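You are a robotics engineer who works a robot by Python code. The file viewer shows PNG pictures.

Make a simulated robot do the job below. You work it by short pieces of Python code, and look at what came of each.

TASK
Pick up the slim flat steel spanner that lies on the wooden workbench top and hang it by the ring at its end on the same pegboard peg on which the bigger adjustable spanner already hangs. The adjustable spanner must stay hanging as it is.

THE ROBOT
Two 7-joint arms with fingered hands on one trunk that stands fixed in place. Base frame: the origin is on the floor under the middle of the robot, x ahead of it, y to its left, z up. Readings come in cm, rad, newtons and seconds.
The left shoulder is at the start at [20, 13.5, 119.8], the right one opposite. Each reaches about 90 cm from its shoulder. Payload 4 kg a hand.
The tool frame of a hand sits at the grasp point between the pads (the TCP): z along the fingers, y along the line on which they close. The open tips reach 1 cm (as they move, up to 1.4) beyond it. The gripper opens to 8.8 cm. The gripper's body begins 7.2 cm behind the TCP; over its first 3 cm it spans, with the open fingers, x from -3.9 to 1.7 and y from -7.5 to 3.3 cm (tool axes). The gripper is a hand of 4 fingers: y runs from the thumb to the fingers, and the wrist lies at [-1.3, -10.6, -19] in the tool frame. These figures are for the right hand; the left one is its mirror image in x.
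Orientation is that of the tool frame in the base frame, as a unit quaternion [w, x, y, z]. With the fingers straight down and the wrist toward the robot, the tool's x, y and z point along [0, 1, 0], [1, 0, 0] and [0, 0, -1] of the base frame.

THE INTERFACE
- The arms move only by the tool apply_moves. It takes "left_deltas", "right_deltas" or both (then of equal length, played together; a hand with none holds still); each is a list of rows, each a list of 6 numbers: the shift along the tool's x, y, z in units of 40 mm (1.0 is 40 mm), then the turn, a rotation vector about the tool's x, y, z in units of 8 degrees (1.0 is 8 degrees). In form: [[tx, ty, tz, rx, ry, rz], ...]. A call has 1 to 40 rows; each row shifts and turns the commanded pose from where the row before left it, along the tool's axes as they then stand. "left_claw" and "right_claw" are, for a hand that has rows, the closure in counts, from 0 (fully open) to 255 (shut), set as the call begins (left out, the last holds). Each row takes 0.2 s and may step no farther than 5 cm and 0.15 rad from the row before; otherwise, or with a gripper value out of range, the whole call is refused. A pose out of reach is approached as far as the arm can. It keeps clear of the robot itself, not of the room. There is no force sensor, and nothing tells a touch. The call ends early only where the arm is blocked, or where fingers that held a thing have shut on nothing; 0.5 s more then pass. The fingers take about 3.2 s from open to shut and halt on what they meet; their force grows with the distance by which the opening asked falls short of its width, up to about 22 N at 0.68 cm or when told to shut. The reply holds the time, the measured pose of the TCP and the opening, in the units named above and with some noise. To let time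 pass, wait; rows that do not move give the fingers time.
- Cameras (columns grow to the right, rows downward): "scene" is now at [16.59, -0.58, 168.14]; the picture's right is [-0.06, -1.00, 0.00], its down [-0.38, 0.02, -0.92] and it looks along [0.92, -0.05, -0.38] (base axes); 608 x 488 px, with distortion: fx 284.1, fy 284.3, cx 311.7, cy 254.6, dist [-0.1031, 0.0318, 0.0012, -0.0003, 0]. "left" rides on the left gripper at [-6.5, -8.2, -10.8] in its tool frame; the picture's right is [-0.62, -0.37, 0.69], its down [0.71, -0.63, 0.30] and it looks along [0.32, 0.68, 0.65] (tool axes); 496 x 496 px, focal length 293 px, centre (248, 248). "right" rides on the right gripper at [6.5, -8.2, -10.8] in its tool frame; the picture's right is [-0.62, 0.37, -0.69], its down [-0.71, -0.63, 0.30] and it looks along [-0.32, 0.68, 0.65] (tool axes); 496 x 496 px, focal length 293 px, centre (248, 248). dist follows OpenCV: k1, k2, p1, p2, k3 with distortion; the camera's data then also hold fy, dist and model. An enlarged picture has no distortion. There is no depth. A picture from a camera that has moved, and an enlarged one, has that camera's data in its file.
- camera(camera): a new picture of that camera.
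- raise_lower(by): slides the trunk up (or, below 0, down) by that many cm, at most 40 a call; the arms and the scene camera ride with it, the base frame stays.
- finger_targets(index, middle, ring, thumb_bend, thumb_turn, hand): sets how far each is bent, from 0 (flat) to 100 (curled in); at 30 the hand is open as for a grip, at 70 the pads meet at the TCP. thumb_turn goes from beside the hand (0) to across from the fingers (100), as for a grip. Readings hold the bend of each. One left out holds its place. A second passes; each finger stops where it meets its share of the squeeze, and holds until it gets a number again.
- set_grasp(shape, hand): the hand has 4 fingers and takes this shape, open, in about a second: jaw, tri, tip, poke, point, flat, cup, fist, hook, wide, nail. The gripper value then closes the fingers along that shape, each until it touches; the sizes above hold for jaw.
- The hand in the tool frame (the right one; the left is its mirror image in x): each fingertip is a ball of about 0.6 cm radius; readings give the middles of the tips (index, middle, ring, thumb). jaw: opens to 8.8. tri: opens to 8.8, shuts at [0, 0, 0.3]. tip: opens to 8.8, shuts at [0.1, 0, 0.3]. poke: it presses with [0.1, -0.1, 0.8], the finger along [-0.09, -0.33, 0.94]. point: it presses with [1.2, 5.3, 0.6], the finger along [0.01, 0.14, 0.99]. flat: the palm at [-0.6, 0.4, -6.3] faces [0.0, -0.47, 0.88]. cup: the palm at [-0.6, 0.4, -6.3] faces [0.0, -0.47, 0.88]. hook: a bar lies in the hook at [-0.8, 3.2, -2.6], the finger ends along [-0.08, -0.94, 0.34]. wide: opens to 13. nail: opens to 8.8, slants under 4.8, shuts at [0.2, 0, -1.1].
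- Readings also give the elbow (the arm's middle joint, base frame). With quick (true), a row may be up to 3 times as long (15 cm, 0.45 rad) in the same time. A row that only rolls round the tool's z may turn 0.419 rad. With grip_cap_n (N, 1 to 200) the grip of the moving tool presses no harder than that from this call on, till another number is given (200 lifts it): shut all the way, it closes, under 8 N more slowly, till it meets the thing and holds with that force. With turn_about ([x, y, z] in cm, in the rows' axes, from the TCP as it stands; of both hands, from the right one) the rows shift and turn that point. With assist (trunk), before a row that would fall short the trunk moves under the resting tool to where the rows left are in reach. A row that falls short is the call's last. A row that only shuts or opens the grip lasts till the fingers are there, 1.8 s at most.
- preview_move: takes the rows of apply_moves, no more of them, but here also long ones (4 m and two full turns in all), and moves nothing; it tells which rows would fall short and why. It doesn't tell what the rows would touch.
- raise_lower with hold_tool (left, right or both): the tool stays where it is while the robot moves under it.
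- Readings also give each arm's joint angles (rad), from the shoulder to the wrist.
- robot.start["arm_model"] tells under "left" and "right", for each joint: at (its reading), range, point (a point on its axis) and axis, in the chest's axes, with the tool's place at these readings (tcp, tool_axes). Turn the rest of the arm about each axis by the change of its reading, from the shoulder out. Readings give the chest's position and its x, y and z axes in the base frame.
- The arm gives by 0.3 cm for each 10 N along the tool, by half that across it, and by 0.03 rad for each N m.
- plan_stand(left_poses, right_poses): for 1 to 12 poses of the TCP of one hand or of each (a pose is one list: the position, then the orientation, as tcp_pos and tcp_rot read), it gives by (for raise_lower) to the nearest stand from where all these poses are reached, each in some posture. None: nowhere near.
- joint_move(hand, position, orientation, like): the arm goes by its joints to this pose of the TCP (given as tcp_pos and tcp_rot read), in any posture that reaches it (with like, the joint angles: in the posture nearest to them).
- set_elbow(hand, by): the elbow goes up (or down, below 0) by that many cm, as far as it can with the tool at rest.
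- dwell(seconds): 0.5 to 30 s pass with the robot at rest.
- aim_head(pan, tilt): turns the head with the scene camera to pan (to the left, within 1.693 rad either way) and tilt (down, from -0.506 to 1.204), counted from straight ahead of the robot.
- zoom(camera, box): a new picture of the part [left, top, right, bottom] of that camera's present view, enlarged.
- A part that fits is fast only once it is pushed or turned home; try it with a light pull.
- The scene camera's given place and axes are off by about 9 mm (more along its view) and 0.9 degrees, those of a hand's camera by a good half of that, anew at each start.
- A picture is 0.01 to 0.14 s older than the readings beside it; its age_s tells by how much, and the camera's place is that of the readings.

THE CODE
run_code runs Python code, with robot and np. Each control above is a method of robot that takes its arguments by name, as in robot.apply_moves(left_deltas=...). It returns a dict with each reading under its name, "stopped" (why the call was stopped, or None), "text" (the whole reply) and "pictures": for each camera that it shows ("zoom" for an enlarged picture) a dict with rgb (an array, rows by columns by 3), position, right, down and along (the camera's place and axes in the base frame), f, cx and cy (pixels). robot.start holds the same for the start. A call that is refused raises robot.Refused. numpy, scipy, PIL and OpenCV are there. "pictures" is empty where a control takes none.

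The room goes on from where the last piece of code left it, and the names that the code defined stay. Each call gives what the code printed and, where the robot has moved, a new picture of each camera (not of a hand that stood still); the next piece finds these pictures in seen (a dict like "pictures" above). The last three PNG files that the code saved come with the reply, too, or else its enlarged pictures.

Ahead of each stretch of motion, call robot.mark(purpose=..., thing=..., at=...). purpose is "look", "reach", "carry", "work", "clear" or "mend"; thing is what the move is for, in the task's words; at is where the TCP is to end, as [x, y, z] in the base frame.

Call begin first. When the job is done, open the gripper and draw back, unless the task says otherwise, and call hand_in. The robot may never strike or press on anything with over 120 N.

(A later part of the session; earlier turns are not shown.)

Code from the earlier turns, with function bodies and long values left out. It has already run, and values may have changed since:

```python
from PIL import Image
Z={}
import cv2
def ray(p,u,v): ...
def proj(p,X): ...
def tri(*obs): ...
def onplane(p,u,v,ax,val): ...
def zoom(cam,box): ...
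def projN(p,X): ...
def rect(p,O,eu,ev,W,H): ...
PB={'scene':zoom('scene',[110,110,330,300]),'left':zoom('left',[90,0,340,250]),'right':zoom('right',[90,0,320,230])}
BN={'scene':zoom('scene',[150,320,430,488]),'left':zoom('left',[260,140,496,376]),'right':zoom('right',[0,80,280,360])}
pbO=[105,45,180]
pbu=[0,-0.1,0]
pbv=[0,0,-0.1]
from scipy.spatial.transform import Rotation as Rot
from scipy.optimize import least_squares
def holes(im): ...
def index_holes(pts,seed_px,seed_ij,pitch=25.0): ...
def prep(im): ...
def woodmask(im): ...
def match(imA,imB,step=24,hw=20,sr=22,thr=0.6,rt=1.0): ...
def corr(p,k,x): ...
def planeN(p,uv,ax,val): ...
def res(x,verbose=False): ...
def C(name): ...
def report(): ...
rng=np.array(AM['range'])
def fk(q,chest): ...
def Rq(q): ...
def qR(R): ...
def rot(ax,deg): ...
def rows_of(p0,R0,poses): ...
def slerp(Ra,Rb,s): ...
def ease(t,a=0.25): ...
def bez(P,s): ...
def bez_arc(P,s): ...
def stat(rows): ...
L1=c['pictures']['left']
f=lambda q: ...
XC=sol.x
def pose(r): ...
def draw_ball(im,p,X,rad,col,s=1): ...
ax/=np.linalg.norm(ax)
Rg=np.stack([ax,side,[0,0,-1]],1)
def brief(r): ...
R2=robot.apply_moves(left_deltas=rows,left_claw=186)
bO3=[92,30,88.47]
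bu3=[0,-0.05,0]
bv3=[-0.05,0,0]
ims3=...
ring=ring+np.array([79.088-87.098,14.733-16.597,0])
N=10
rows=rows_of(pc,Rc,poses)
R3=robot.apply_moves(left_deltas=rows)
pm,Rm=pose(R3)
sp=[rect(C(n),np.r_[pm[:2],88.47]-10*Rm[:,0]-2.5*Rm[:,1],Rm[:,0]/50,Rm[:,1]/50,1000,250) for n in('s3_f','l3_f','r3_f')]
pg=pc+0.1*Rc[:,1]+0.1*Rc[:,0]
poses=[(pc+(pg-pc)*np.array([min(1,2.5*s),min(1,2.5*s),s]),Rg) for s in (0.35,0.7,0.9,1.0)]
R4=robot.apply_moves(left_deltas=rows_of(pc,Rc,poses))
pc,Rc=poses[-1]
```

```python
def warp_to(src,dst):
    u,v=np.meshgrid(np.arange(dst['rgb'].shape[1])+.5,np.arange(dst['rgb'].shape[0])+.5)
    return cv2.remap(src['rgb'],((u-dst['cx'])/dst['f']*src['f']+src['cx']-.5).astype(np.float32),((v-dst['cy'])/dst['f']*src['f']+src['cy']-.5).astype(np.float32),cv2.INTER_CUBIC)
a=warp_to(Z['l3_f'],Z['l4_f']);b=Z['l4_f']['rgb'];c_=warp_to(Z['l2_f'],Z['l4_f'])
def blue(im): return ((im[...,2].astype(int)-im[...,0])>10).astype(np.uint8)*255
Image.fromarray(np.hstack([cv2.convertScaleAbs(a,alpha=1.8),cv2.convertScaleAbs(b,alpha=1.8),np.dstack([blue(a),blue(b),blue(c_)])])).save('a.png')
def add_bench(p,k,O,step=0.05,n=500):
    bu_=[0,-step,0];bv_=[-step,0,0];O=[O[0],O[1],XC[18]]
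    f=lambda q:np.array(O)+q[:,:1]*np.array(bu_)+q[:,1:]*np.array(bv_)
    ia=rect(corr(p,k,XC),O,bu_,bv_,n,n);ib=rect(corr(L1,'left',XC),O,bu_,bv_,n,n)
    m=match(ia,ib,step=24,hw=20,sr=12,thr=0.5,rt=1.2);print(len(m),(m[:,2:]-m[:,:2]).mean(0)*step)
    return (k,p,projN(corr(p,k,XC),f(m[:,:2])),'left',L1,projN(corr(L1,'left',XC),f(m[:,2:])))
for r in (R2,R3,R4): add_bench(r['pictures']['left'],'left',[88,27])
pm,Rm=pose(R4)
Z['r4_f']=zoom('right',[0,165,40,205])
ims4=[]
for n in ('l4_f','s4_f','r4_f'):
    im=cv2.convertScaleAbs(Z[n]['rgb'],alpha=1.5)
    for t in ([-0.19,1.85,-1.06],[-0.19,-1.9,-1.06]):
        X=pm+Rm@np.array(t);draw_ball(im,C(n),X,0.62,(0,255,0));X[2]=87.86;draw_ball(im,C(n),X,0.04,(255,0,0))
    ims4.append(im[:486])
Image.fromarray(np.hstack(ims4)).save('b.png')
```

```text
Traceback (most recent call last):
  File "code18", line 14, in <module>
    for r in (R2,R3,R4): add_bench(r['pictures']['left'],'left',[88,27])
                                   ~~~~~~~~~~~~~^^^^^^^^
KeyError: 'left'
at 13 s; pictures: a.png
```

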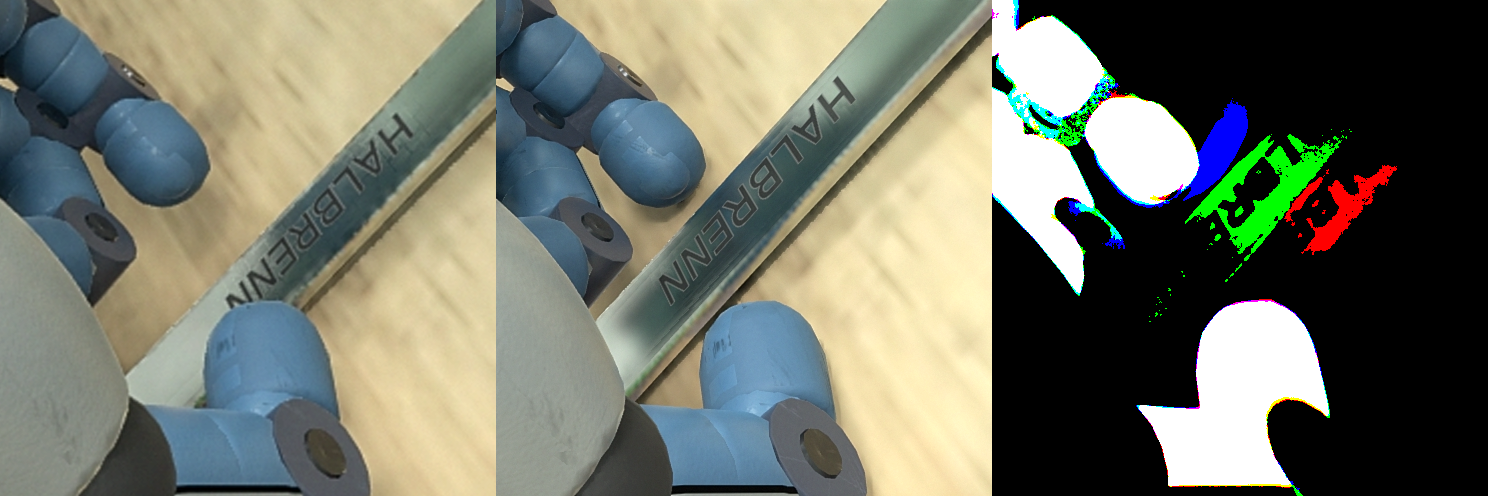

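```python
poses=[(pc+[0,0,-0.2],Rg)]
robot.mark(purpose='reach',thing='slim flat steel spanner',at=[float(v) for v in poses[-1][0]])
R5=robot.apply_moves(left_deltas=rows_of(pc,Rc,poses));pc,Rc=poses[-1];brief(R5)
R6=robot.apply_moves(left_deltas=[[0,0,0,0,0,0]],left_claw=255,grip_cap_n=5);brief(R6);print(R6['text'])
Z['l6_f']=zoom('left',[190,220,330,360]);Z['s6_f']=zoom('scene',[228,392,278,432])
```

```text
stopped None
time 13.9
left_tcp_pos [75.23, 15.05, 87.52]
left_tcp_rot [-0.001, 0.999, -0.049, 0.0]
left_finger_gap 2.47
left_bend [71.0, 93.0, 95.0, 50.0, 100.0]
left_fingertips [[-0.24, 1.83, -1.09], [0.82, -0.22, -3.94], [2.12, -0.59, -4.55], [-0.19, -1.9, -1.06]]
left_joint angles [0.052, 1.243, -0.276, 1.218, 0.988, 1.173, -2.471]
left_elbow [55.14, 16.18, 128.1]
chest position [20.17, -0.05, 119.86]
meas-cmd [0.116 0.033 0.14 ] [ 0.114 -0.006 -0.085]
stopped None
time 15.4
left_tcp_pos [75.18, 14.93, 87.49]
left_tcp_rot [-0.001, 0.999, -0.049, 0.0]
left_finger_gap 1.06
left_bend [74.0, 96.0, 98.0, 50.0, 100.0]
left_fingertips [[-0.22, 0.95, -1.1], [0.66, -0.29, -4.29], [2.11, -0.64, -4.95], [-0.15, -1.35, -1.25]]
left_joint angles [0.052, 1.243, -0.276, 1.22, 0.986, 1.171, -2.473]
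left_elbow [55.14, 16.18, 128.1]
chest position [20.18, -0.04, 119.85]
meas-cmd [ 0.066 -0.087  0.11 ] [ 0.114 -0.006 -0.085]
time: 15.4
left_tcp_pos: [75.18, 14.93, 87.49]
left_tcp_rot: [-0.001, 0.999, -0.049, 0.0]
left_finger_gap: 1.06
left_shape: nail
left_bend: [74.0, 96.0, 98.0, 50.0, 100.0]
left_fingertips: [[-0.22, 0.95, -1.1], [0.66, -0.29, -4.29], [2.11, -0.64, -4.95], [-0.15, -1.35, -1.25]]
left_joint angles: [0.052, 1.243, -0.276, 1.22, 0.986, 1.171, -2.473]
left_elbow: [55.14, 16.18, 128.1]
right_tcp_pos: [43.94, -13.98, 165.38]
right_tcp_rot: [-0.001, 0.707, 0.707, -0.001]
right_finger_gap: 8.78
right_shape: jaw
right_bend: [30.0, 30.0, 30.0, 30.0, 97.0]
right_fingertips: [[0.59, 4.88, 0.18], [-0.94, 5.06, 0.35], [-2.25, 4.95, -0.02], [-0.03, -5.01, 0.04]]
right_joint angles: [-0.009, -0.152, -0.08, 0.756, 0.035, 1.895, -0.052]
right_elbow: [18.25, -13.93, 155.98]
left joints allow a turn about the tool's z of: [1.222, -6.283]
trunk travel left (down, up): [-65.3, 11.7]
chest position: [20.18, -0.04, 119.85]
chest axes: [[1.0, 0.0, -0.0014], [0.0, 1.0, -0.0001], [0.0014, 0.0001, 1.0]]
head pan, tilt: [-0.054, 0.393]
at 15 s; pictures: scene, left, 047_zoom.png, 048_zoom.png
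```

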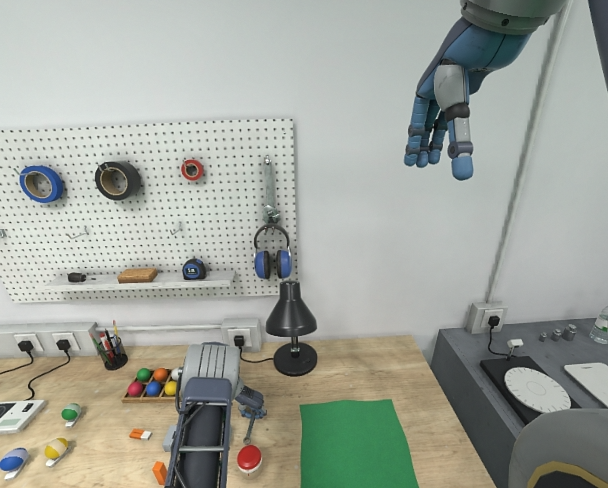

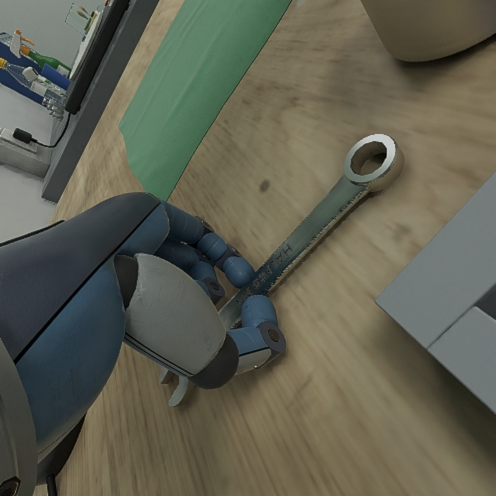

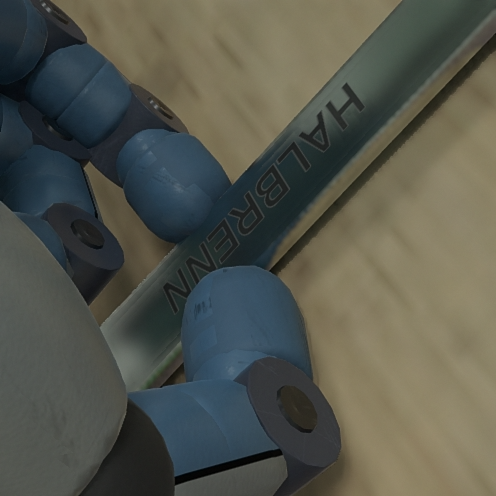

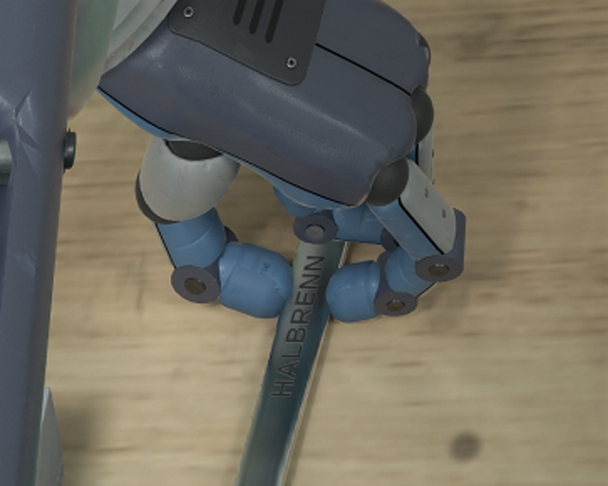

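```python
poses=[(pc+[0,0,h],Rg) for h in (0.4,1.1,1.9,2.7,3.5,4.1,4.4)]
robot.mark(purpose='carry',thing='slim flat steel spanner',at=[float(v) for v in poses[-1][0]])
R7=robot.apply_moves(left_deltas=rows_of(pc,Rc,poses));pc,Rc=poses[-1];brief(R7)
Z['l7_f']=zoom('left',[190,220,330,360]);Z['s7_f']=zoom('scene',[208,372,298,444]);Z['r7_f']=zoom('right',[0,140,80,220])
```

```text
stopped None
time 17.2
left_tcp_pos [75.07, 15.05, 91.92]
left_tcp_rot [-0.001, 0.999, -0.049, -0.001]
left_finger_gap 0.51
left_bend [75.0, 100.0, 100.0, 50.0, 100.0]
left_fingertips [[-0.38, 0.65, -1.1], [0.71, -0.16, -4.78], [2.15, -0.36, -5.36], [-0.1, -1.28, -0.93]]
left_joint angles [0.047, 1.147, -0.279, 1.272, 0.955, 1.203, -2.442]
left_elbow [54.16, 16.11, 131.22]
chest position [20.19, -0.04, 119.85]
meas-cmd [-0.044  0.033  0.14 ] [ 0.12   0.109 -0.085]
at 17 s; pictures: scene, left, 051_zoom.png, 052_zoom.png, 053_zoom.png
```

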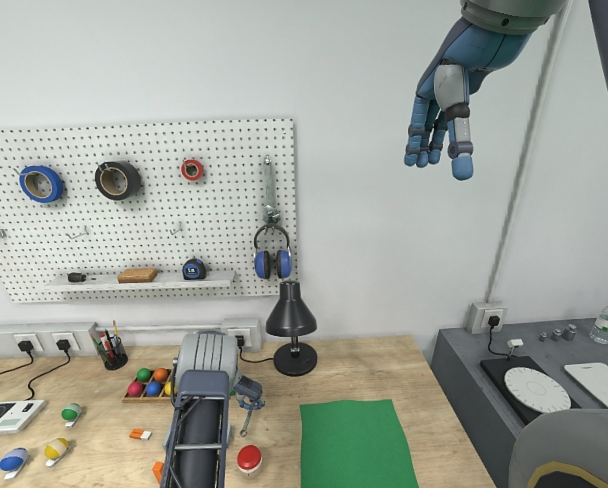

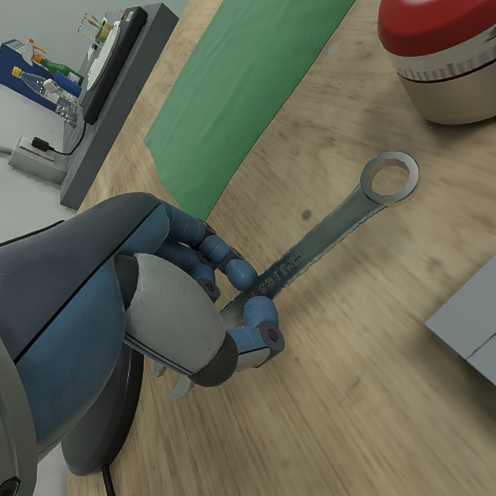

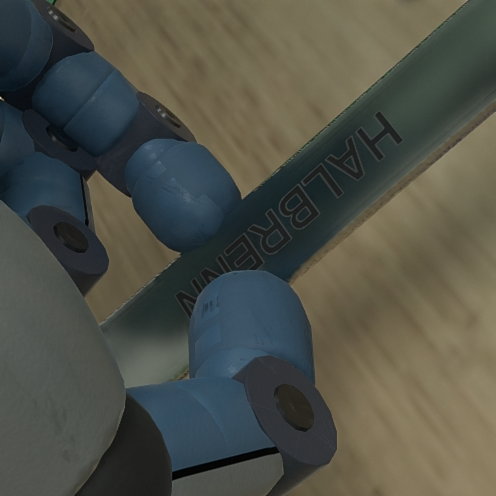

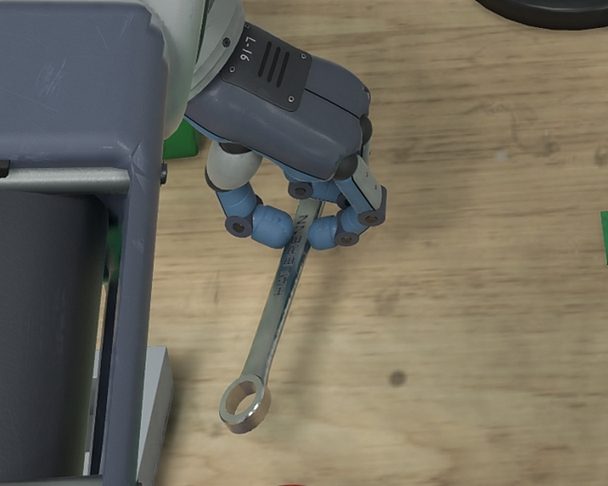

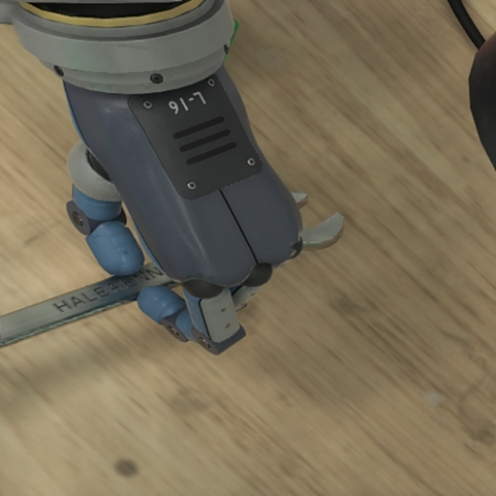

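```python
Z['l7_r']=zoom('left',[348,138,430,220]);Z['l7_g']=zoom('left',[210,245,292,327]);Z['s7_g']=zoom('scene',[238,394,268,418]);Z['s7_r']=zoom('scene',[229,420,259,444]);Z['r7_g']=zoom('right',[5,168,41,204])
g=lambda n,a=1.5: cv2.convertScaleAbs(Z[n]['rgb'],alpha=a)
Image.fromarray(np.hstack([g('l7_r'),g('l7_g',2)])).save('a.png')
Image.fromarray(np.hstack([g('s7_r',1.2),g('s7_g',1.3)])).save('b.png')
Image.fromarray(g('r7_g',1.3)).save('c.png')
```

```text
at 17 s; pictures: a.png, b.png, c.png
```

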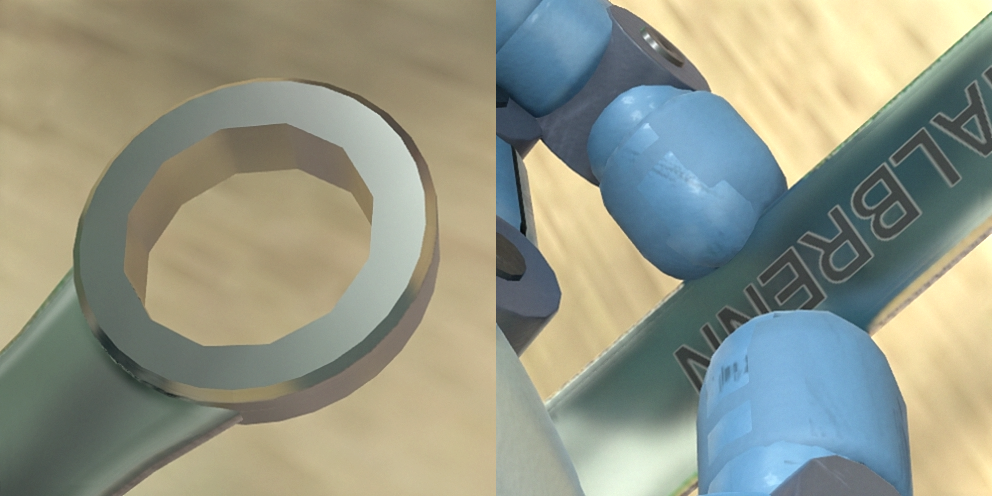

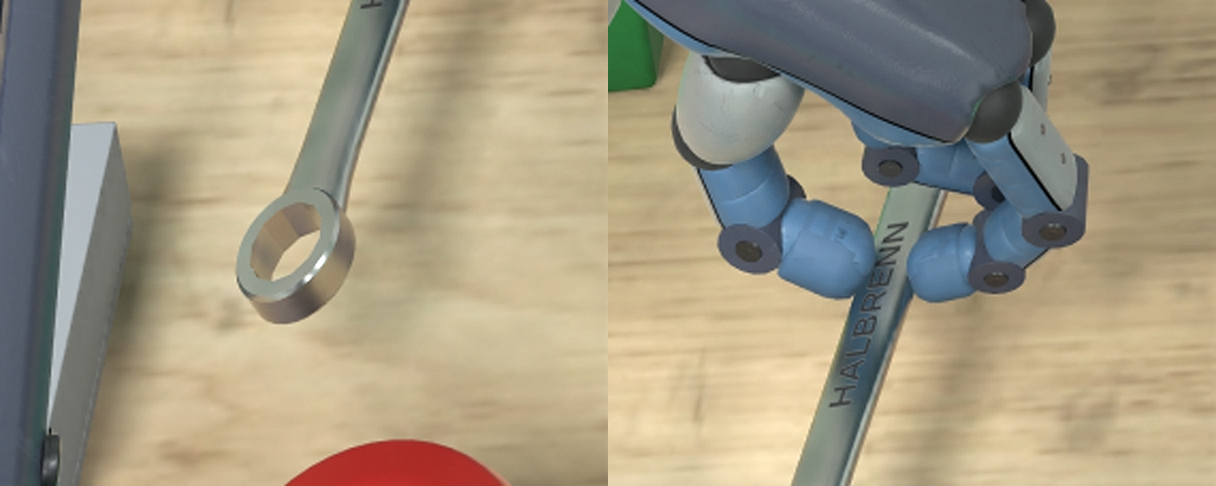

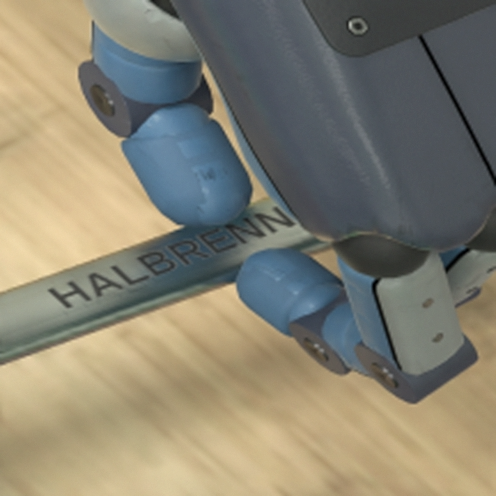

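```python
def fit_sp(verts,vcam,pts,pm,Rm,x0=None,fixr=None):
    verts=np.array(verts,float)
    best=None
    for k0 in range(12):
        def rs(x):
            R=Rm@Rot.from_rotvec(x[3:6]).as_matrix();t=pm+Rm@x[:3]
            a=x[7]+np.radians(30)*(verts[:,2] if verts.shape[1]>2 else np.arange(len(verts)))
            rr=fixr or x[6]
            V=np.c_[rr*np.cos(a),rr*np.sin(a),0*a]
            r=[((projN(vcam,t+V@R.T)-verts[:,:2])/2).ravel(),[(x[6]-0.72)/0.05]]
            for cam,P,uv,s in pts: r.append((projN(cam,t+R@np.array(P))-uv)/s)
            return np.concatenate(r)
        s=least_squares(rs,np.r_[x0 if x0 is not None else [-8,-0.5,-1,0.5,0,0],0.72,np.radians(30*k0)])
        if best is None or s.cost<best.cost: best=s
    return best
pm,Rm=pose(R7)
v7=[(286,123),(343,148),(373,198),(370,259),(333,313),(273,344),(205,346),(150,320),(123,272),(128,213),(163,162),(222,129)]
Ht,Hb,Nt,Nb=(4.85,-0.28,0.2),(4.85,0.28,0.2),(8.8,-0.28,0.2),(8.8,0.28,0.2)
pts=[(C('l7_f'),Ht,(401,142),3),(C('l7_f'),Hb,(378,113),3),(C('l7_f'),Nb,(177,292),3),
(C('s7_g'),Ht,(222,403),5),(C('s7_g'),Hb,(241,408),5),(C('s7_g'),Nt,(280,221),5),(C('s7_g'),Nb,(299,226),5),
(C('r7_g'),Ht,(49,290),5),(C('r7_g'),Hb,(66,309),5),(C('r7_g'),Nt,(275,203),5),(C('r7_g'),Nb,(293,220),5),(C('s7_r'),(0,0,0),(286,242),5)]
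s=fit_sp(v7,C('l7_r'),pts,pm,Rm);print(s.x,np.degrees(s.x[3:6]),np.degrees(s.x[7]),s.cost);print(s.fun)
G7=s.x.copy();Rs=Rot.from_rotvec(G7[3:6]).as_matrix();print(Rs)
print('shank centre',G7[:3]+Rs@[7.8,0,0.42])
im=np.full((600,800,3),255,np.uint8);P=lambda X:(int(400+X[1]*150),int(400+X[2]*150))
for t in (R7['left_fingertips'][0],R7['left_fingertips'][3]): cv2.circle(im,P(t),int(0.62*150),(0,0,255),1)
for t in (R6['left_fingertips'][0],R6['left_fingertips'][3]): cv2.circle(im,P(t),int(0.62*150),(180,180,180),1)
cv2.polylines(im,[np.array([P(G7[:3]+Rs@[7.8,y,z]) for y,z in((-.66,.2),(.66,.2),(.66,.64),(-.66,.64))])],True,(0,0,0),2)
Image.fromarray(im).save('a.png')
```

```text
[-8.107 -1.14  -0.361 -0.365  0.043  0.08   0.758  2.603] [-20.914   2.486   4.604] 149.13906464978862 10.19518369549717
[ 0.053  0.015 -0.011 -0.01   0.629 -0.094  0.076 -0.163 -0.629 -0.088 -1.134  0.45  -0.099  0.452  0.771 -0.164  0.448 -0.37   0.013  0.553 -0.089  0.121
 -0.901 -0.129  0.758  0.789  0.408 -0.279 -0.933 -0.722 -1.026 -1.225  1.078 -0.29  -0.613 -0.841  1.301 -0.082 -0.424 -1.314 -0.665 -0.306 -0.416 -0.998
  0.44  -0.33   0.935 -0.803  0.938]
[[ 0.996 -0.086  0.028]
 [ 0.071  0.931  0.358]
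 [-0.057 -0.355  0.933]]
shank centre [-0.327 -0.439 -0.413]
at 17 s; pictures: a.png
```

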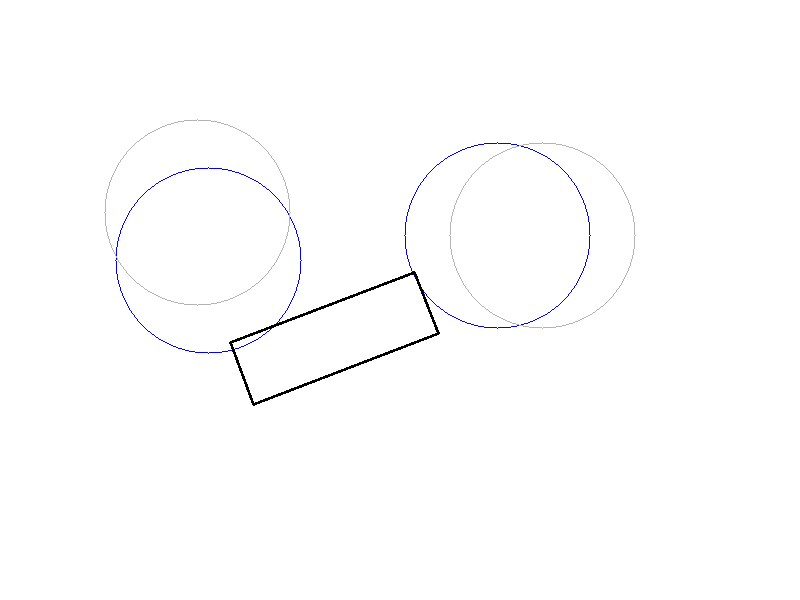

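```python
R8=robot.dwell(seconds=1.5);brief(R8)
Z['l8_r']=zoom('left',[348,138,430,220]);Z['l8_g']=zoom('left',[210,245,292,327])
Image.fromarray(np.vstack([np.hstack([g('l7_r'),g('l7_g',2)]),np.hstack([g('l8_r'),g('l8_g',2)])])).save('a.png')
```

```text
stopped None
time 18.7
left_tcp_pos [75.07, 15.01, 91.92]
left_tcp_rot [-0.001, 0.999, -0.049, 0.0]
left_finger_gap 0.51
left_bend [75.0, 100.0, 100.0, 50.0, 100.0]
left_fingertips [[-0.38, 0.65, -1.1], [0.71, -0.16, -4.78], [2.15, -0.36, -5.36], [-0.16, -1.34, -1.09]]
left_joint angles [0.047, 1.147, -0.279, 1.272, 0.955, 1.201, -2.442]
left_elbow [54.16, 16.11, 131.22]
chest position [20.18, -0.04, 119.85]
meas-cmd [-0.044 -0.007  0.14 ] [ 0.114 -0.006 -0.085]
at 19 s; pictures: scene, a.png
```

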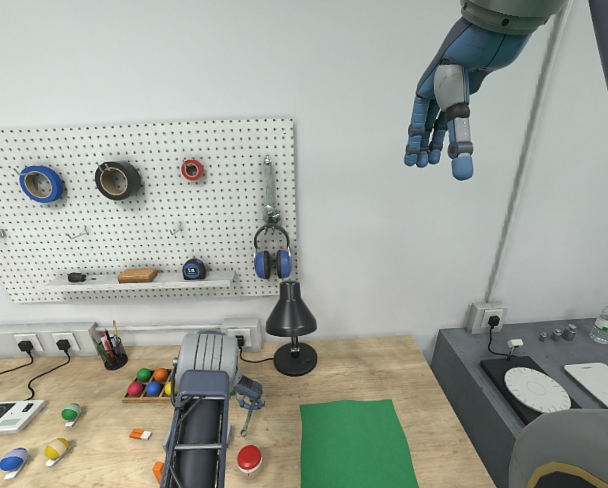

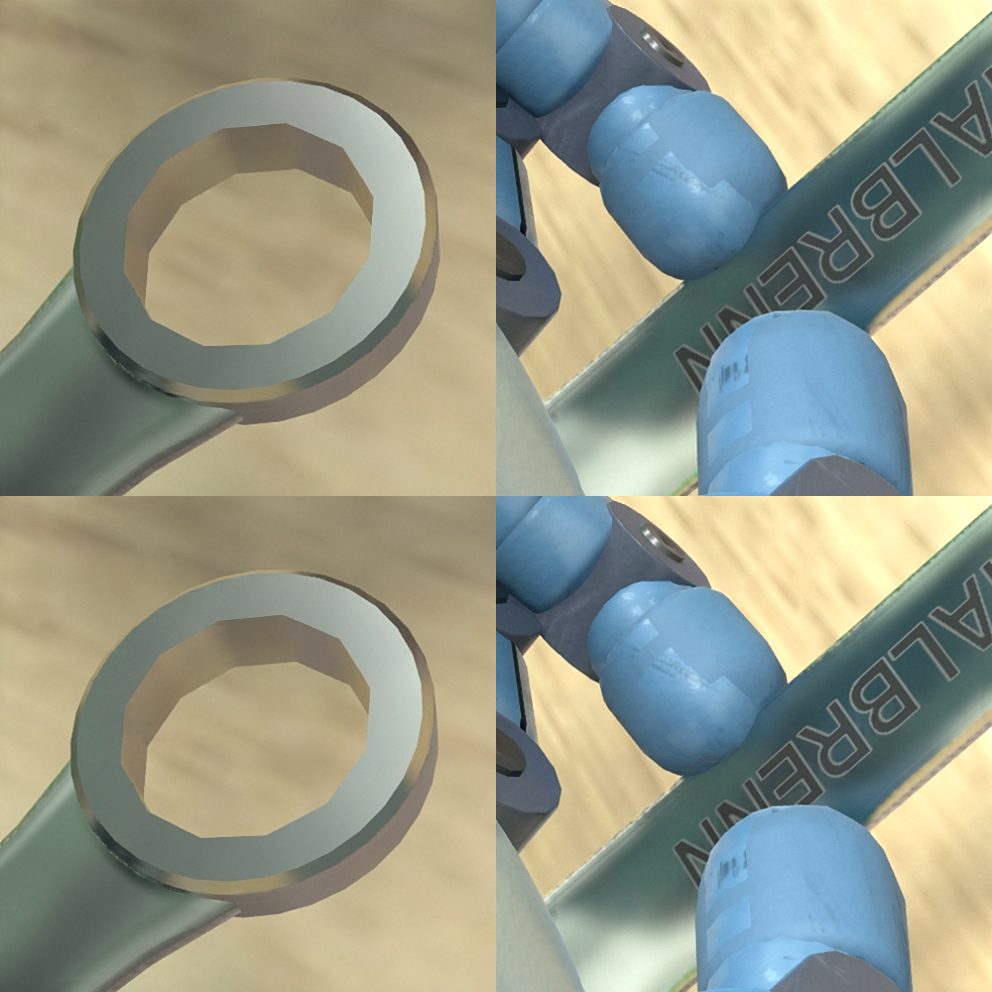

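```python
G=G7.copy();TH=0.85
def sp_R(pitch,roll=0,yaw=0):
    p=np.radians(pitch);R=np.array([[-np.sin(p),0,-np.cos(p)],[0,1,0],[np.cos(p),0,-np.sin(p)]]).T
    return rot([0,0,1],yaw)@R@rot([0,0,1],roll)
def tool_for(c,pitch,roll=0,yaw=0):
    Rs=Rot.from_rotvec(G[3:6]).as_matrix();Rw=sp_R(pitch,roll,yaw);Rt=Rw@Rs.T
    return np.array(c,float)-Rt@(G[:3]+Rs@[0,0,TH/2]),Rt
tip=np.array([98.945,8.142,161.733]);bend=np.array([100.251,8.18,159.835]);u=(tip-bend)/np.linalg.norm(tip-bend)
sh=np.array([20.07,13.46,131.6])
W=[tool_for([90,11,161],35,8),tool_for(tip+2*u,40,8),tool_for(tip,40,8),tool_for(bend,30,6),tool_for(bend+[1.8,0,-0.6],0,0)]
for p,R in W: 
    w=p+R@[1.3,-10.6,-19];print(p,w,np.linalg.norm(w-sh))
print(robot.plan_stand(left_poses=[[float(v) for v in p]+qR(R) for p,R in W])['text'])
# ear defender band top and lamp extent from the start pictures
for k in PB: Z[k[0]+'_pb']=PB[k]
f=lambda n,k,uv:(C(n),*projN(PB[k],np.array(pbO)+uv[0]*np.array(pbu)+uv[1]*np.array(pbv)))
print('band front top',tri(f('s_pb','scene',(372,383)),f('l_pb','left',(371,407)),f('r_pb','right',(362,406))))
print('ear hook tip',tri(f('s_pb','scene',(380,388)),f('l_pb','left',(386,421)),f('r_pb','right',(364,420))))
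print('adj head',tri(f('s_pb','scene',(374,339)),f('l_pb','left',(368,356)),f('r_pb','right',(367,355))))
```

```text
[ 85.847  12.364 154.116] [ 67.059   9.381 164.754] 57.65255213514984
[ 93.074   9.473 156.884] [ 75.285   6.49  169.12 ] 67.11941916024554
[ 94.207   9.506 155.237] [ 76.418   6.523 167.473] 67.1573898985181
[ 96.692   9.263 152.578] [ 77.101   6.21  161.63 ] 64.86088178917255
[102.597   8.414 151.102] [ 81.105   5.174 149.475] 64.13664821868764
by: None
band front top (array([102.109,   8.13 , 140.511]), array([0.047, 0.082, 0.035]))
ear hook tip (array([ 98.21 ,   7.013, 141.297]), array([0.049, 0.106, 0.068]))
adj head (array([105.024,   8.223, 144.082]), array([0.088, 0.042, 0.055]))
at 19 s; pictures: scene
```

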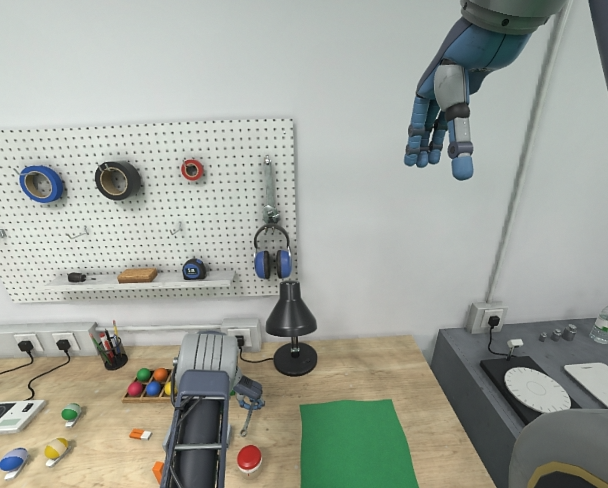

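```python
def ps(Ws): return robot.plan_stand(left_poses=[[float(v) for v in p]+qR(R) for p,R in Ws])['text']
for w in W: print(w[0],ps([w]))
def ik(p,R,q0,chest):
    def f(q):
        pp,RR,_=fk(q,chest);return np.r_[pp-p,20*Rot.from_matrix(RR@R.T).as_rotvec(),0.02*(q-q0)]
    s=least_squares(f,np.clip(q0,rng[:,0]+1e-3,rng[:,1]-1e-3),bounds=(rng[:,0],rng[:,1]));return s.x,np.abs(s.fun[:6]).max()
ch=np.array([20.18,-0.04,131.55])
for w in W: print(ik(*w,np.array([0,0.7,-0.2,0.8,0.2,1.0,1.2]),ch))
for pit in (38,35,32,30,25):
    for roll in (8,25):
        ws=[tool_for(tip+1.5*u,pit,roll),tool_for(tip,pit,roll)]
        print(pit,roll,[round(np.linalg.norm(p+R@[1.3,-10.6,-19]-sh),1) for p,R in ws],ps(ws))
```

```text
[ 85.847  12.364 154.116] by: 10.0
[ 93.074   9.473 156.884] by: None
[ 94.207   9.506 155.237] by: None
[ 96.692   9.263 152.578] by: None
[102.597   8.414 151.102] by: 10.0
(array([-0.553,  0.384, -0.672,  1.354, -0.166,  0.503,  1.816]), np.float64(6.24601803577106e-05))
(array([-0.28 ,  0.721, -0.476,  0.6  , -0.021,  0.978,  1.716]), np.float64(2.197467628286441e-05))
(array([-0.273,  0.754, -0.479,  0.594, -0.011,  0.953,  1.722]), np.float64(2.2291157620406714e-05))
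(array([-0.399,  0.746, -0.652,  0.862,  0.043,  0.585,  1.837]), np.float64(3.8071472659960056e-05))
(array([-0.552,  1.088, -1.179,  0.927,  0.797,  0.006,  1.824]), np.float64(0.00012024168883375654))
38 8 [np.float64(66.5), np.float64(66.6)] by: None
38 25 [np.float64(66.3), np.float64(66.3)] by: None
35 8 [np.float64(65.7), np.float64(65.8)] by: None
35 25 [np.float64(65.4), np.float64(65.5)] by: None
32 8 [np.float64(64.9), np.float64(65.0)] by: None
32 25 [np.float64(64.6), np.float64(64.7)] by: None
30 8 [np.float64(64.4), np.float64(64.5)] by: None
30 25 [np.float64(64.2), np.float64(64.3)] by: None
25 8 [np.float64(63.4), np.float64(63.5)] by: 10.0
25 25 [np.float64(63.1), np.float64(63.2)] by: 10.0
at 19 s; pictures: scene
```

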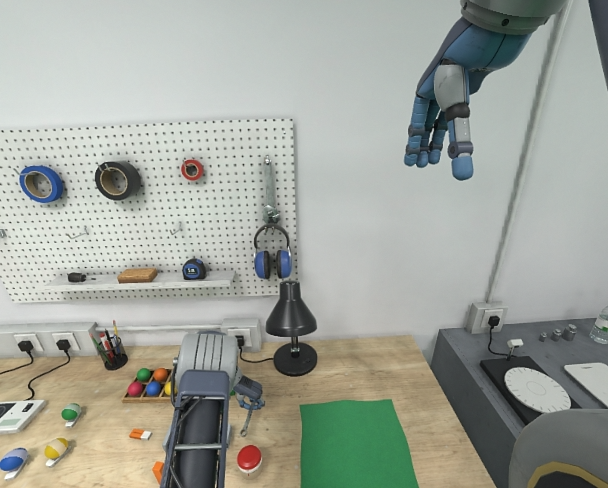

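```python
robot.mark(purpose='carry',thing='slim flat steel spanner',at=[float(v) for v in W[0][0]])
R9=robot.raise_lower(by=11.6);pc=pc+[0,0,11.6];brief(R9);print(R9['trunk travel left (down, up)'])
Z['l9_r']=zoom('left',[348,138,430,220]);Z['l9_g']=zoom('left',[210,245,292,327])
Image.fromarray(np.hstack([g('l9_r'),g('l9_g',2)])).save('a.png')
p1,R1_=tool_for([91,11,161],35,8)
print(np.degrees(Rot.from_matrix(R1_@Rc.T).as_rotvec()),np.degrees(Rot.from_matrix(R1_@Rc.T).magnitude()))
```

```text
stopped None
time 20.7
left_tcp_pos [75.2, 15.1, 103.4]
left_tcp_rot [-0.001, 0.999, -0.049, 0.0]
left_finger_gap 0.64
left_bend [74.0, 100.0, 100.0, 50.0, 100.0]
left_fingertips [[-0.26, 0.81, -1.11], [0.71, -0.16, -4.78], [2.15, -0.36, -5.36], [-0.15, -1.32, -1.01]]
left_joint angles [0.037, 1.15, -0.298, 1.269, 0.972, 1.211, -2.447]
left_elbow [54.28, 15.76, 143.07]
chest position [20.18, -0.03, 131.36]
meas-cmd [0.086 0.083 0.02 ] [ 0.114 -0.006 -0.085]
[-76.9, 0.1]
[-78.363  29.474 150.517] 172.23465466922383
at 21 s; pictures: scene, right, left, a.png
```

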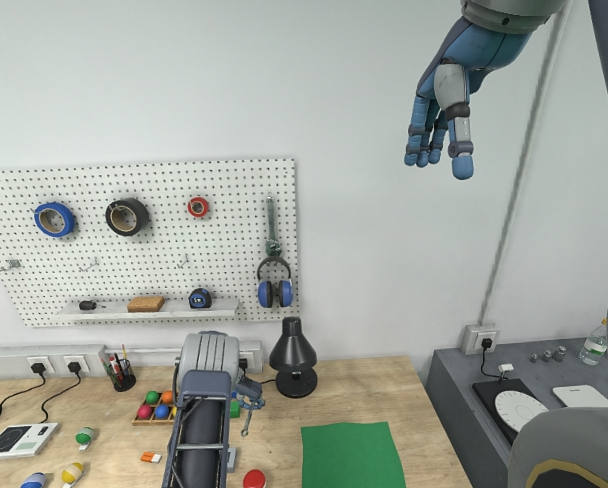

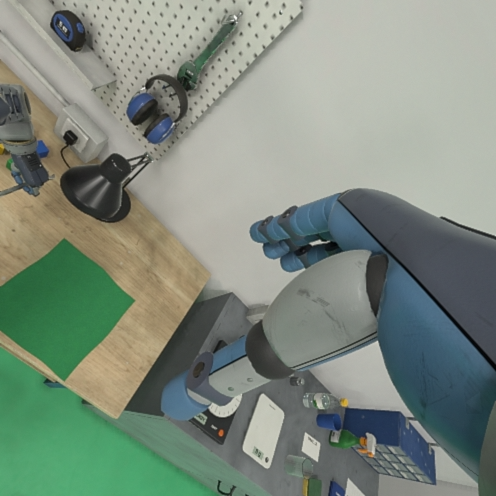

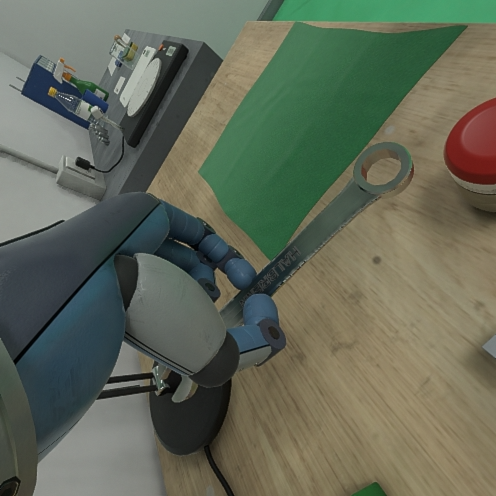

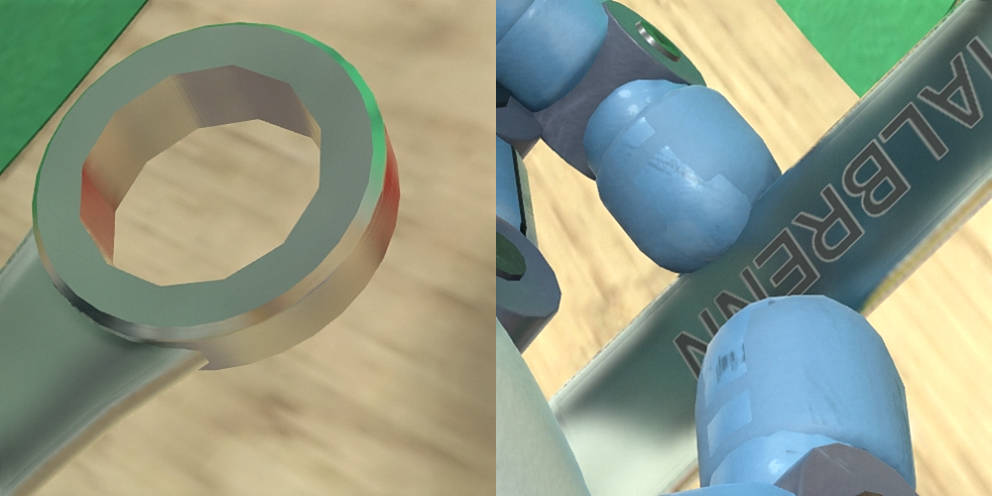

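```python
pm,Rm=pose(R9)
v9=[(232,65),(289,84),(320,130),(319,188),(284,243),(228,278),(162,286),(108,263),(80,221),(84,165),(118,112),(171,75)]
Z['s9_sp']=zoom('scene',[218,385,288,441]);Z['s9_peg']=zoom('scene',[250,185,288,215]);Z['r9_peg']=zoom('right',[208,0,256,48]);Z['l9_f']=zoom('left',[190,220,330,360]);Z['r9_sp']=zoom('right',[0,158,64,222])
Image.fromarray(np.hstack([g('s9_peg',1),g('r9_peg',1.1)[:486]])).save('a.png')
Image.fromarray(np.hstack([g('s9_sp',1.2),g('r9_sp',1.3)[:486]])).save('b.png')
Image.fromarray(g('l9_f',1.8)).save('c.png')
```

```text
at 21 s; pictures: a.png, b.png, c.png
```

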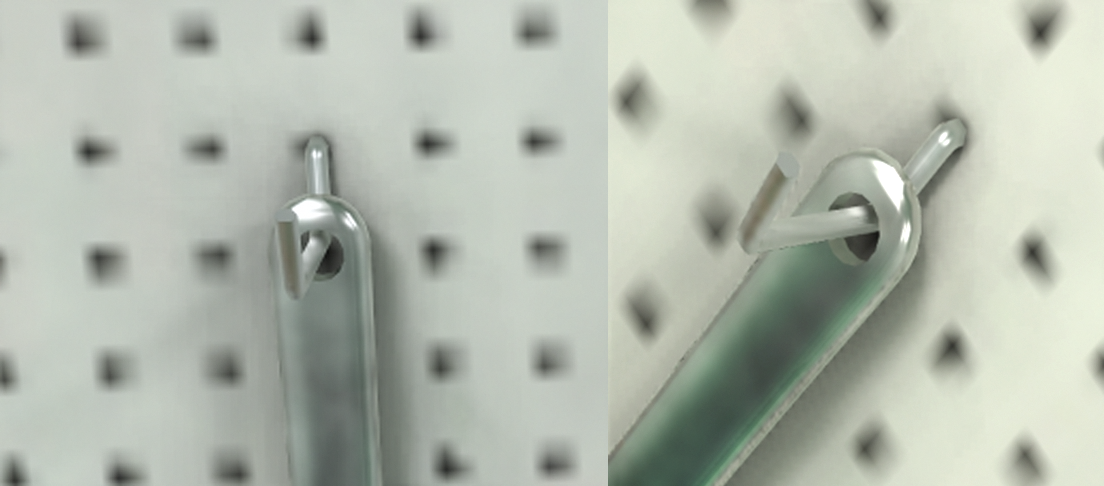

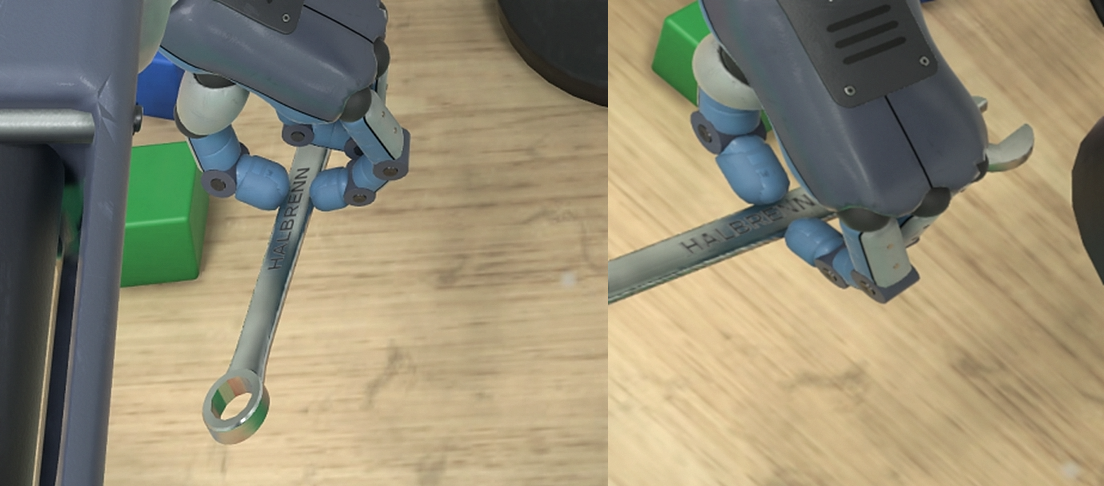

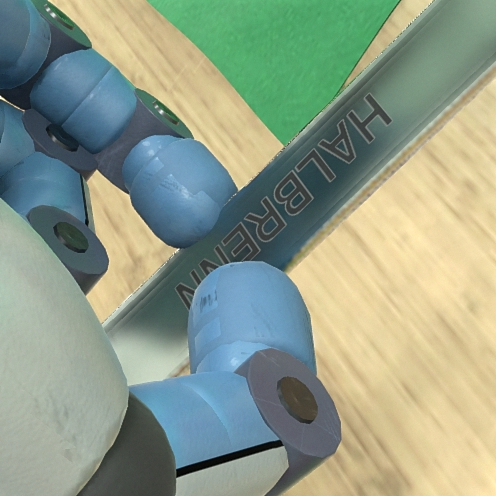

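```python
pts=[(C('l9_f'),Ht,(390,122),3),(C('l9_f'),Hb,(369,94),3),(C('l9_f'),Nb,(177,286),3),
(C('s9_sp'),Ht,(269,268),3),(C('s9_sp'),Hb,(280,270),3),(C('s9_sp'),Nt,(297,167),3),(C('s9_sp'),Nb,(308,170),3),
(C('r9_sp'),Ht,(73,243),3),(C('r9_sp'),Hb,(82,254),3),(C('s9_sp'),(0,0,0),(232,398),3)]
s=fit_sp(v9,C('l9_r'),pts,pm,Rm,G7[:6]);print(s.x,np.degrees(s.x[3:6]),np.degrees(s.x[7]),s.cost)
G=s.x.copy();G9=G.copy()
OT=[('s_peg2',259,166),('l_peg',216,163),('s9_peg',286,216),('r9_peg',180,165)]
OB=[('s_peg2',271,260),('l_peg',258,209),('s9_peg',295,290),('r9_peg',142,243)]
T=lambda O:tri(*[(C(n),a,b) for n,a,b in O])
print('tip',T(OT));print('bend',T(OB))
print('at adj',T([('s_peg2',298,245),('l_peg',224,193),('s9_peg',318,242),('r9_peg',250,219)]))
tip=T(OT)[0];bend=T(OB)[0];u=(tip-bend)/np.linalg.norm(tip-bend);print(u,np.degrees(np.arcsin(u[2])))
p1,R1_=tool_for([92.5,10,162.5],35,14)
N=40
poses=[(bez_arc([pc,[74,26,116],[74,24,150],p1],ease((i+1)/N)),slerp(Rc,R1_,ease(((i+1)/N-0.08)/0.92,0.22))) for i in range(N)]
rows=rows_of(pc,Rc,poses);stat(rows)
print(np.degrees(Rot.from_matrix(R1_@Rc.T).as_rotvec()))
q=np.array(R9['left_joint angles']);ch=np.array(R9['chest position'])
def lampd(X): return min(np.linalg.norm(X-[74.5,1.8,123])-8.5,np.linalg.norm(X-[78.5,2,131])-4.5)
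Rs=Rot.from_rotvec(G[3:6]).as_matrix()
for i,(p,R) in enumerate(poses):
    q,e=ik(p,R,q,ch);J=fk(q,ch)[2]
    if i%3==0:
        hand=[p+R@np.array(v) for v in (G[:3]+Rs@[-1,0,0],G[:3]+Rs@[16.3,0,0],[0,5,-2],[-8,-8.2,-11],[3,4,-6])]
        print(i,p,q,round(e,3),'lamp hand',round(min(map(lampd,hand)),1),'arm',round(min(lampd(J[3]+(J[5]-J[3])*t) for t in np.linspace(0,1,8)),1),'max x',round(max(h[0] for h in hand),1))
print(robot.preview_move(left_deltas=rows)['text'])
W=[tool_for(tip+1.8*u,38,14),tool_for(tip,38,14),tool_for(bend,30,12),tool_for(bend+[1.8,0,-0.6],3,0)]
print([round(np.linalg.norm(p+R@[1.3,-10.6,-19]-sh),1) for p,R in W])
print(robot.preview_move(left_deltas=rows_of(pc,Rc,poses[1::2]+W))['text'])
```

```text
[-8.133 -0.591 -0.777 -0.259  0.023  0.03   0.754  2.612] [-14.827   1.311   1.716] 149.67967108471763 19.319616211634777
tip (array([ 98.654,   8.171, 161.812]), array([0.083, 0.017, 0.075, 0.162]))
bend (array([ 99.852,   8.203, 159.937]), array([0.092, 0.007, 0.061, 0.123]))
at adj (array([105.177,   8.197, 159.726]), array([0.129, 0.013, 0.1  , 0.174]))
[-0.538 -0.015  0.843] 57.414507485047146
40 rows; max cm 2.0149372748542924 max rad 0.1016746178982834
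[-75.319  14.735 148.564]
0 [ 75.107  15.083 103.456] [ 0.041  1.154 -0.298  1.266  0.972  1.215 -2.447] 0.0 lamp hand 8.1 arm 13.4 max x 83.2
3 [ 75.012  16.019 104.638] [ 0.053  1.133 -0.306  1.271  0.963  1.236 -2.445] 0.0 lamp hand 7.7 arm 14.5 max x 83.1
6 [ 74.841  17.769 107.457] [ 0.095  1.082 -0.311  1.298  0.986  1.275 -2.413] 0.0 lamp hand 7.2 arm 17.5 max x 83.0
9 [ 74.696  19.771 112.18 ] [ 0.161  0.994 -0.311  1.354  1.061  1.32  -2.323] 0.0 lamp hand 7.2 arm 22.0 max x 82.7
12 [ 74.737  21.277 118.029] [ 0.225  0.879 -0.309  1.447  1.192  1.335 -2.176] 0.0 lamp hand 7.4 arm 26.8 max x 82.1
15 [ 75.04   22.059 124.012] [ 0.258  0.753 -0.313  1.555  1.336  1.304 -2.006] 0.0 lamp hand 8.7 arm 30.3 max x 81.1
18 [ 75.651  22.22  130.021] [ 0.255  0.616 -0.322  1.662  1.479  1.216 -1.815] 0.0 lamp hand 9.5 arm 32.5 max x 80.0
21 [ 76.642  21.791 135.965] [ 0.211  0.473 -0.334  1.75   1.608  1.056 -1.603] 0.0 lamp hand 12.1 arm 33.4 max x 80.5
24 [ 78.121  20.749 141.728] [ 0.126  0.34  -0.334  1.793  1.704  0.807 -1.364] 0.0 lamp hand 15.3 arm 33.7 max x 81.8
27 [ 80.242  19.022 147.108] [ 0.014  0.247 -0.311  1.762  1.709  0.471 -1.053] 0.0 lamp hand 20.2 arm 33.4 max x 83.4
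30 [ 83.135  16.571 151.665] [-0.354  0.262 -0.578  1.63   1.185  0.198 -0.18 ] 0.0 lamp hand 20.6 arm 32.4 max x 85.3
33 [ 85.942  14.203 154.304] [-0.834  0.562 -1.279  1.434  0.896  0.409  0.649] 0.0 lamp hand 19.2 arm 31.6 max x 89.4
36 [ 87.847  12.617 155.419] [-0.836  0.752 -1.459  1.258  0.846  0.611  1.02 ] 0.0 lamp hand 18.4 arm 31.5 max x 91.9
39 [ 88.511  12.07  155.704] [-0.816  0.804 -1.5    1.187  0.831  0.685  1.136] 0.0 lamp hand 18.2 arm 31.3 max x 92.7
every row is in reach
left fingertips at the last pose, as now bent (base frame): [[88.2, 12.8, 156.6], [84.5, 13.0, 157.9], [83.2, 13.3, 157.1], [87.5, 10.9, 156.5]]
[np.float64(66.2), np.float64(66.2), np.float64(64.5), np.float64(64.5)]
every row is in reach
left fingertips at the last pose, as now bent (base frame): [[101.1, 9.2, 151.5], [97.2, 9.1, 150.6], [96.5, 9.0, 149.3], [100.5, 7.1, 151.5]]
at 21 s; pictures: scene
```

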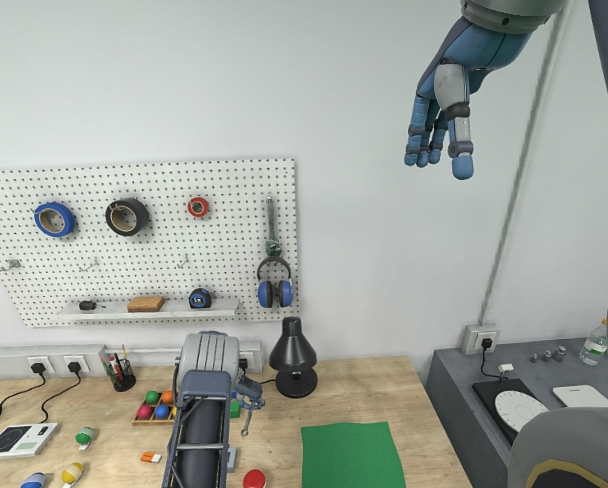

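```python
p1,R1_=tool_for([93.0,9.6,163.0],38,14)
q0=np.array(R9['left_joint angles']);q0,_=ik(pc,Rc,q0,ch)
q1,e=ik(p1,R1_,np.array([-0.3,0.5,-0.3,1.1,0.0,0.8,1.5]),ch);print(q1,e)
poses=[]
for i in range(N):
    t=(i+1)/N;s=ease(t,0.22);w=np.full(7,s);w[6]=ease((t-0.05)/0.95,0.22);w[5]=s**1.6
    poses.append((bez_arc([pc,[76,28,114],[77,26,152],p1],ease(t)),fk(q0+(q1-q0)*w,ch)[1]))
poses=[(p,Rot.from_matrix(R).as_matrix()) for p,R in poses];poses[-1]=(p1,R1_)
rows=rows_of(pc,Rc,poses);stat(rows);q=q0.copy()
for i,(p,R) in enumerate(poses):
    q,e=ik(p,R,q,ch);J=fk(q,ch)[2]
    if i%3==0:
        hand=[p+R@np.array(v) for v in (G[:3]+Rs@[-1,0,0],G[:3]+Rs@[16.3,0,0],[0,5,-2],[-8,-8.2,-11],[3,4,-6])]
        print(i,p,q,round(e,3),'lamp hand',round(min(map(lampd,hand)),1),'arm',round(min(lampd(J[3]+(J[5]-J[3])*t) for t in np.linspace(0,1,8)),1),'max x',round(max(h[0] for h in hand),1))
print(robot.preview_move(left_deltas=rows)['text'])
```

```text
[-0.468  0.496 -0.586  1.084 -0.279  0.689  1.757] 2.0349290222916796e-05
40 rows; max cm 2.066391639316177 max rad 0.1312181766670503
0 [ 75.12   15.097 103.446] [ 0.04   1.154 -0.298  1.266  0.971  1.214 -2.448] 0.0 lamp hand 8.1 arm 13.4 max x 83.2
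3 [ 75.201  16.232 104.496] [ 0.035  1.139 -0.323  1.255  0.941  1.23  -2.427] 0.0 lamp hand 7.9 arm 14.0 max x 83.3
6 [ 75.383  18.353 107.154] [ 0.01   1.108 -0.394  1.225  0.893  1.268 -2.279] 0.0 lamp hand 7.9 arm 15.1 max x 83.6
9 [ 75.693  20.752 111.825] [-0.041  1.056 -0.511  1.188  0.839  1.308 -2.001] 0.0 lamp hand 8.4 arm 16.8 max x 83.8
12 [ 76.145  22.532 117.739] [-0.105  0.999 -0.65   1.146  0.798  1.343 -1.64 ] 0.0 lamp hand 9.0 arm 19.4 max x 83.5
15 [ 76.734  23.458 123.836] [-0.173  0.942 -0.789  1.112  0.768  1.356 -1.286] 0.0 lamp hand 7.1 arm 21.5 max x 83.7
18 [ 77.506  23.673 129.98 ] [-0.245  0.887 -0.928  1.082  0.75   1.348 -0.935] 0.0 lamp hand 6.9 arm 24.3 max x 84.6
21 [ 78.523  23.225 136.076] [-0.324  0.836 -1.067  1.055  0.744  1.322 -0.583] 0.0 lamp hand 8.5 arm 27.5 max x 84.6
24 [ 79.872  22.082 142.013] [-0.412  0.795 -1.204  1.033  0.752  1.275 -0.227] 0.0 lamp hand 11.8 arm 30.6 max x 84.9
27 [ 81.686  20.137 147.603] [-0.508  0.774 -1.338  1.016  0.778  1.205  0.138] 0.0 lamp hand 17.9 arm 33.1 max x 86.5
30 [ 84.105  17.267 152.384] [-0.609  0.783 -1.463  1.012  0.826  1.105  0.515] 0.0 lamp hand 23.8 arm 34.1 max x 90.0
33 [ 86.473  14.364 155.113] [-0.705  0.823 -1.561  1.05   0.893  0.977  0.841] 0.0 lamp hand 21.1 arm 33.5 max x 92.1
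36 [ 88.095  12.366 156.178] [-0.754  0.864 -1.609  1.075  0.946  0.889  1.04 ] 0.0 lamp hand 19.4 arm 32.4 max x 93.0
39 [ 88.661  11.67  156.422] [-0.768  0.881 -1.622  1.083  0.966  0.858  1.107] 0.0 lamp hand 18.8 arm 31.9 max x 93.3
every row is in reach
left fingertips at the last pose, as now bent (base frame): [[88.3, 12.5, 157.4], [84.6, 12.7, 158.9], [83.3, 12.9, 158.2], [87.5, 10.5, 157.3]]
at 21 s; pictures: scene
```

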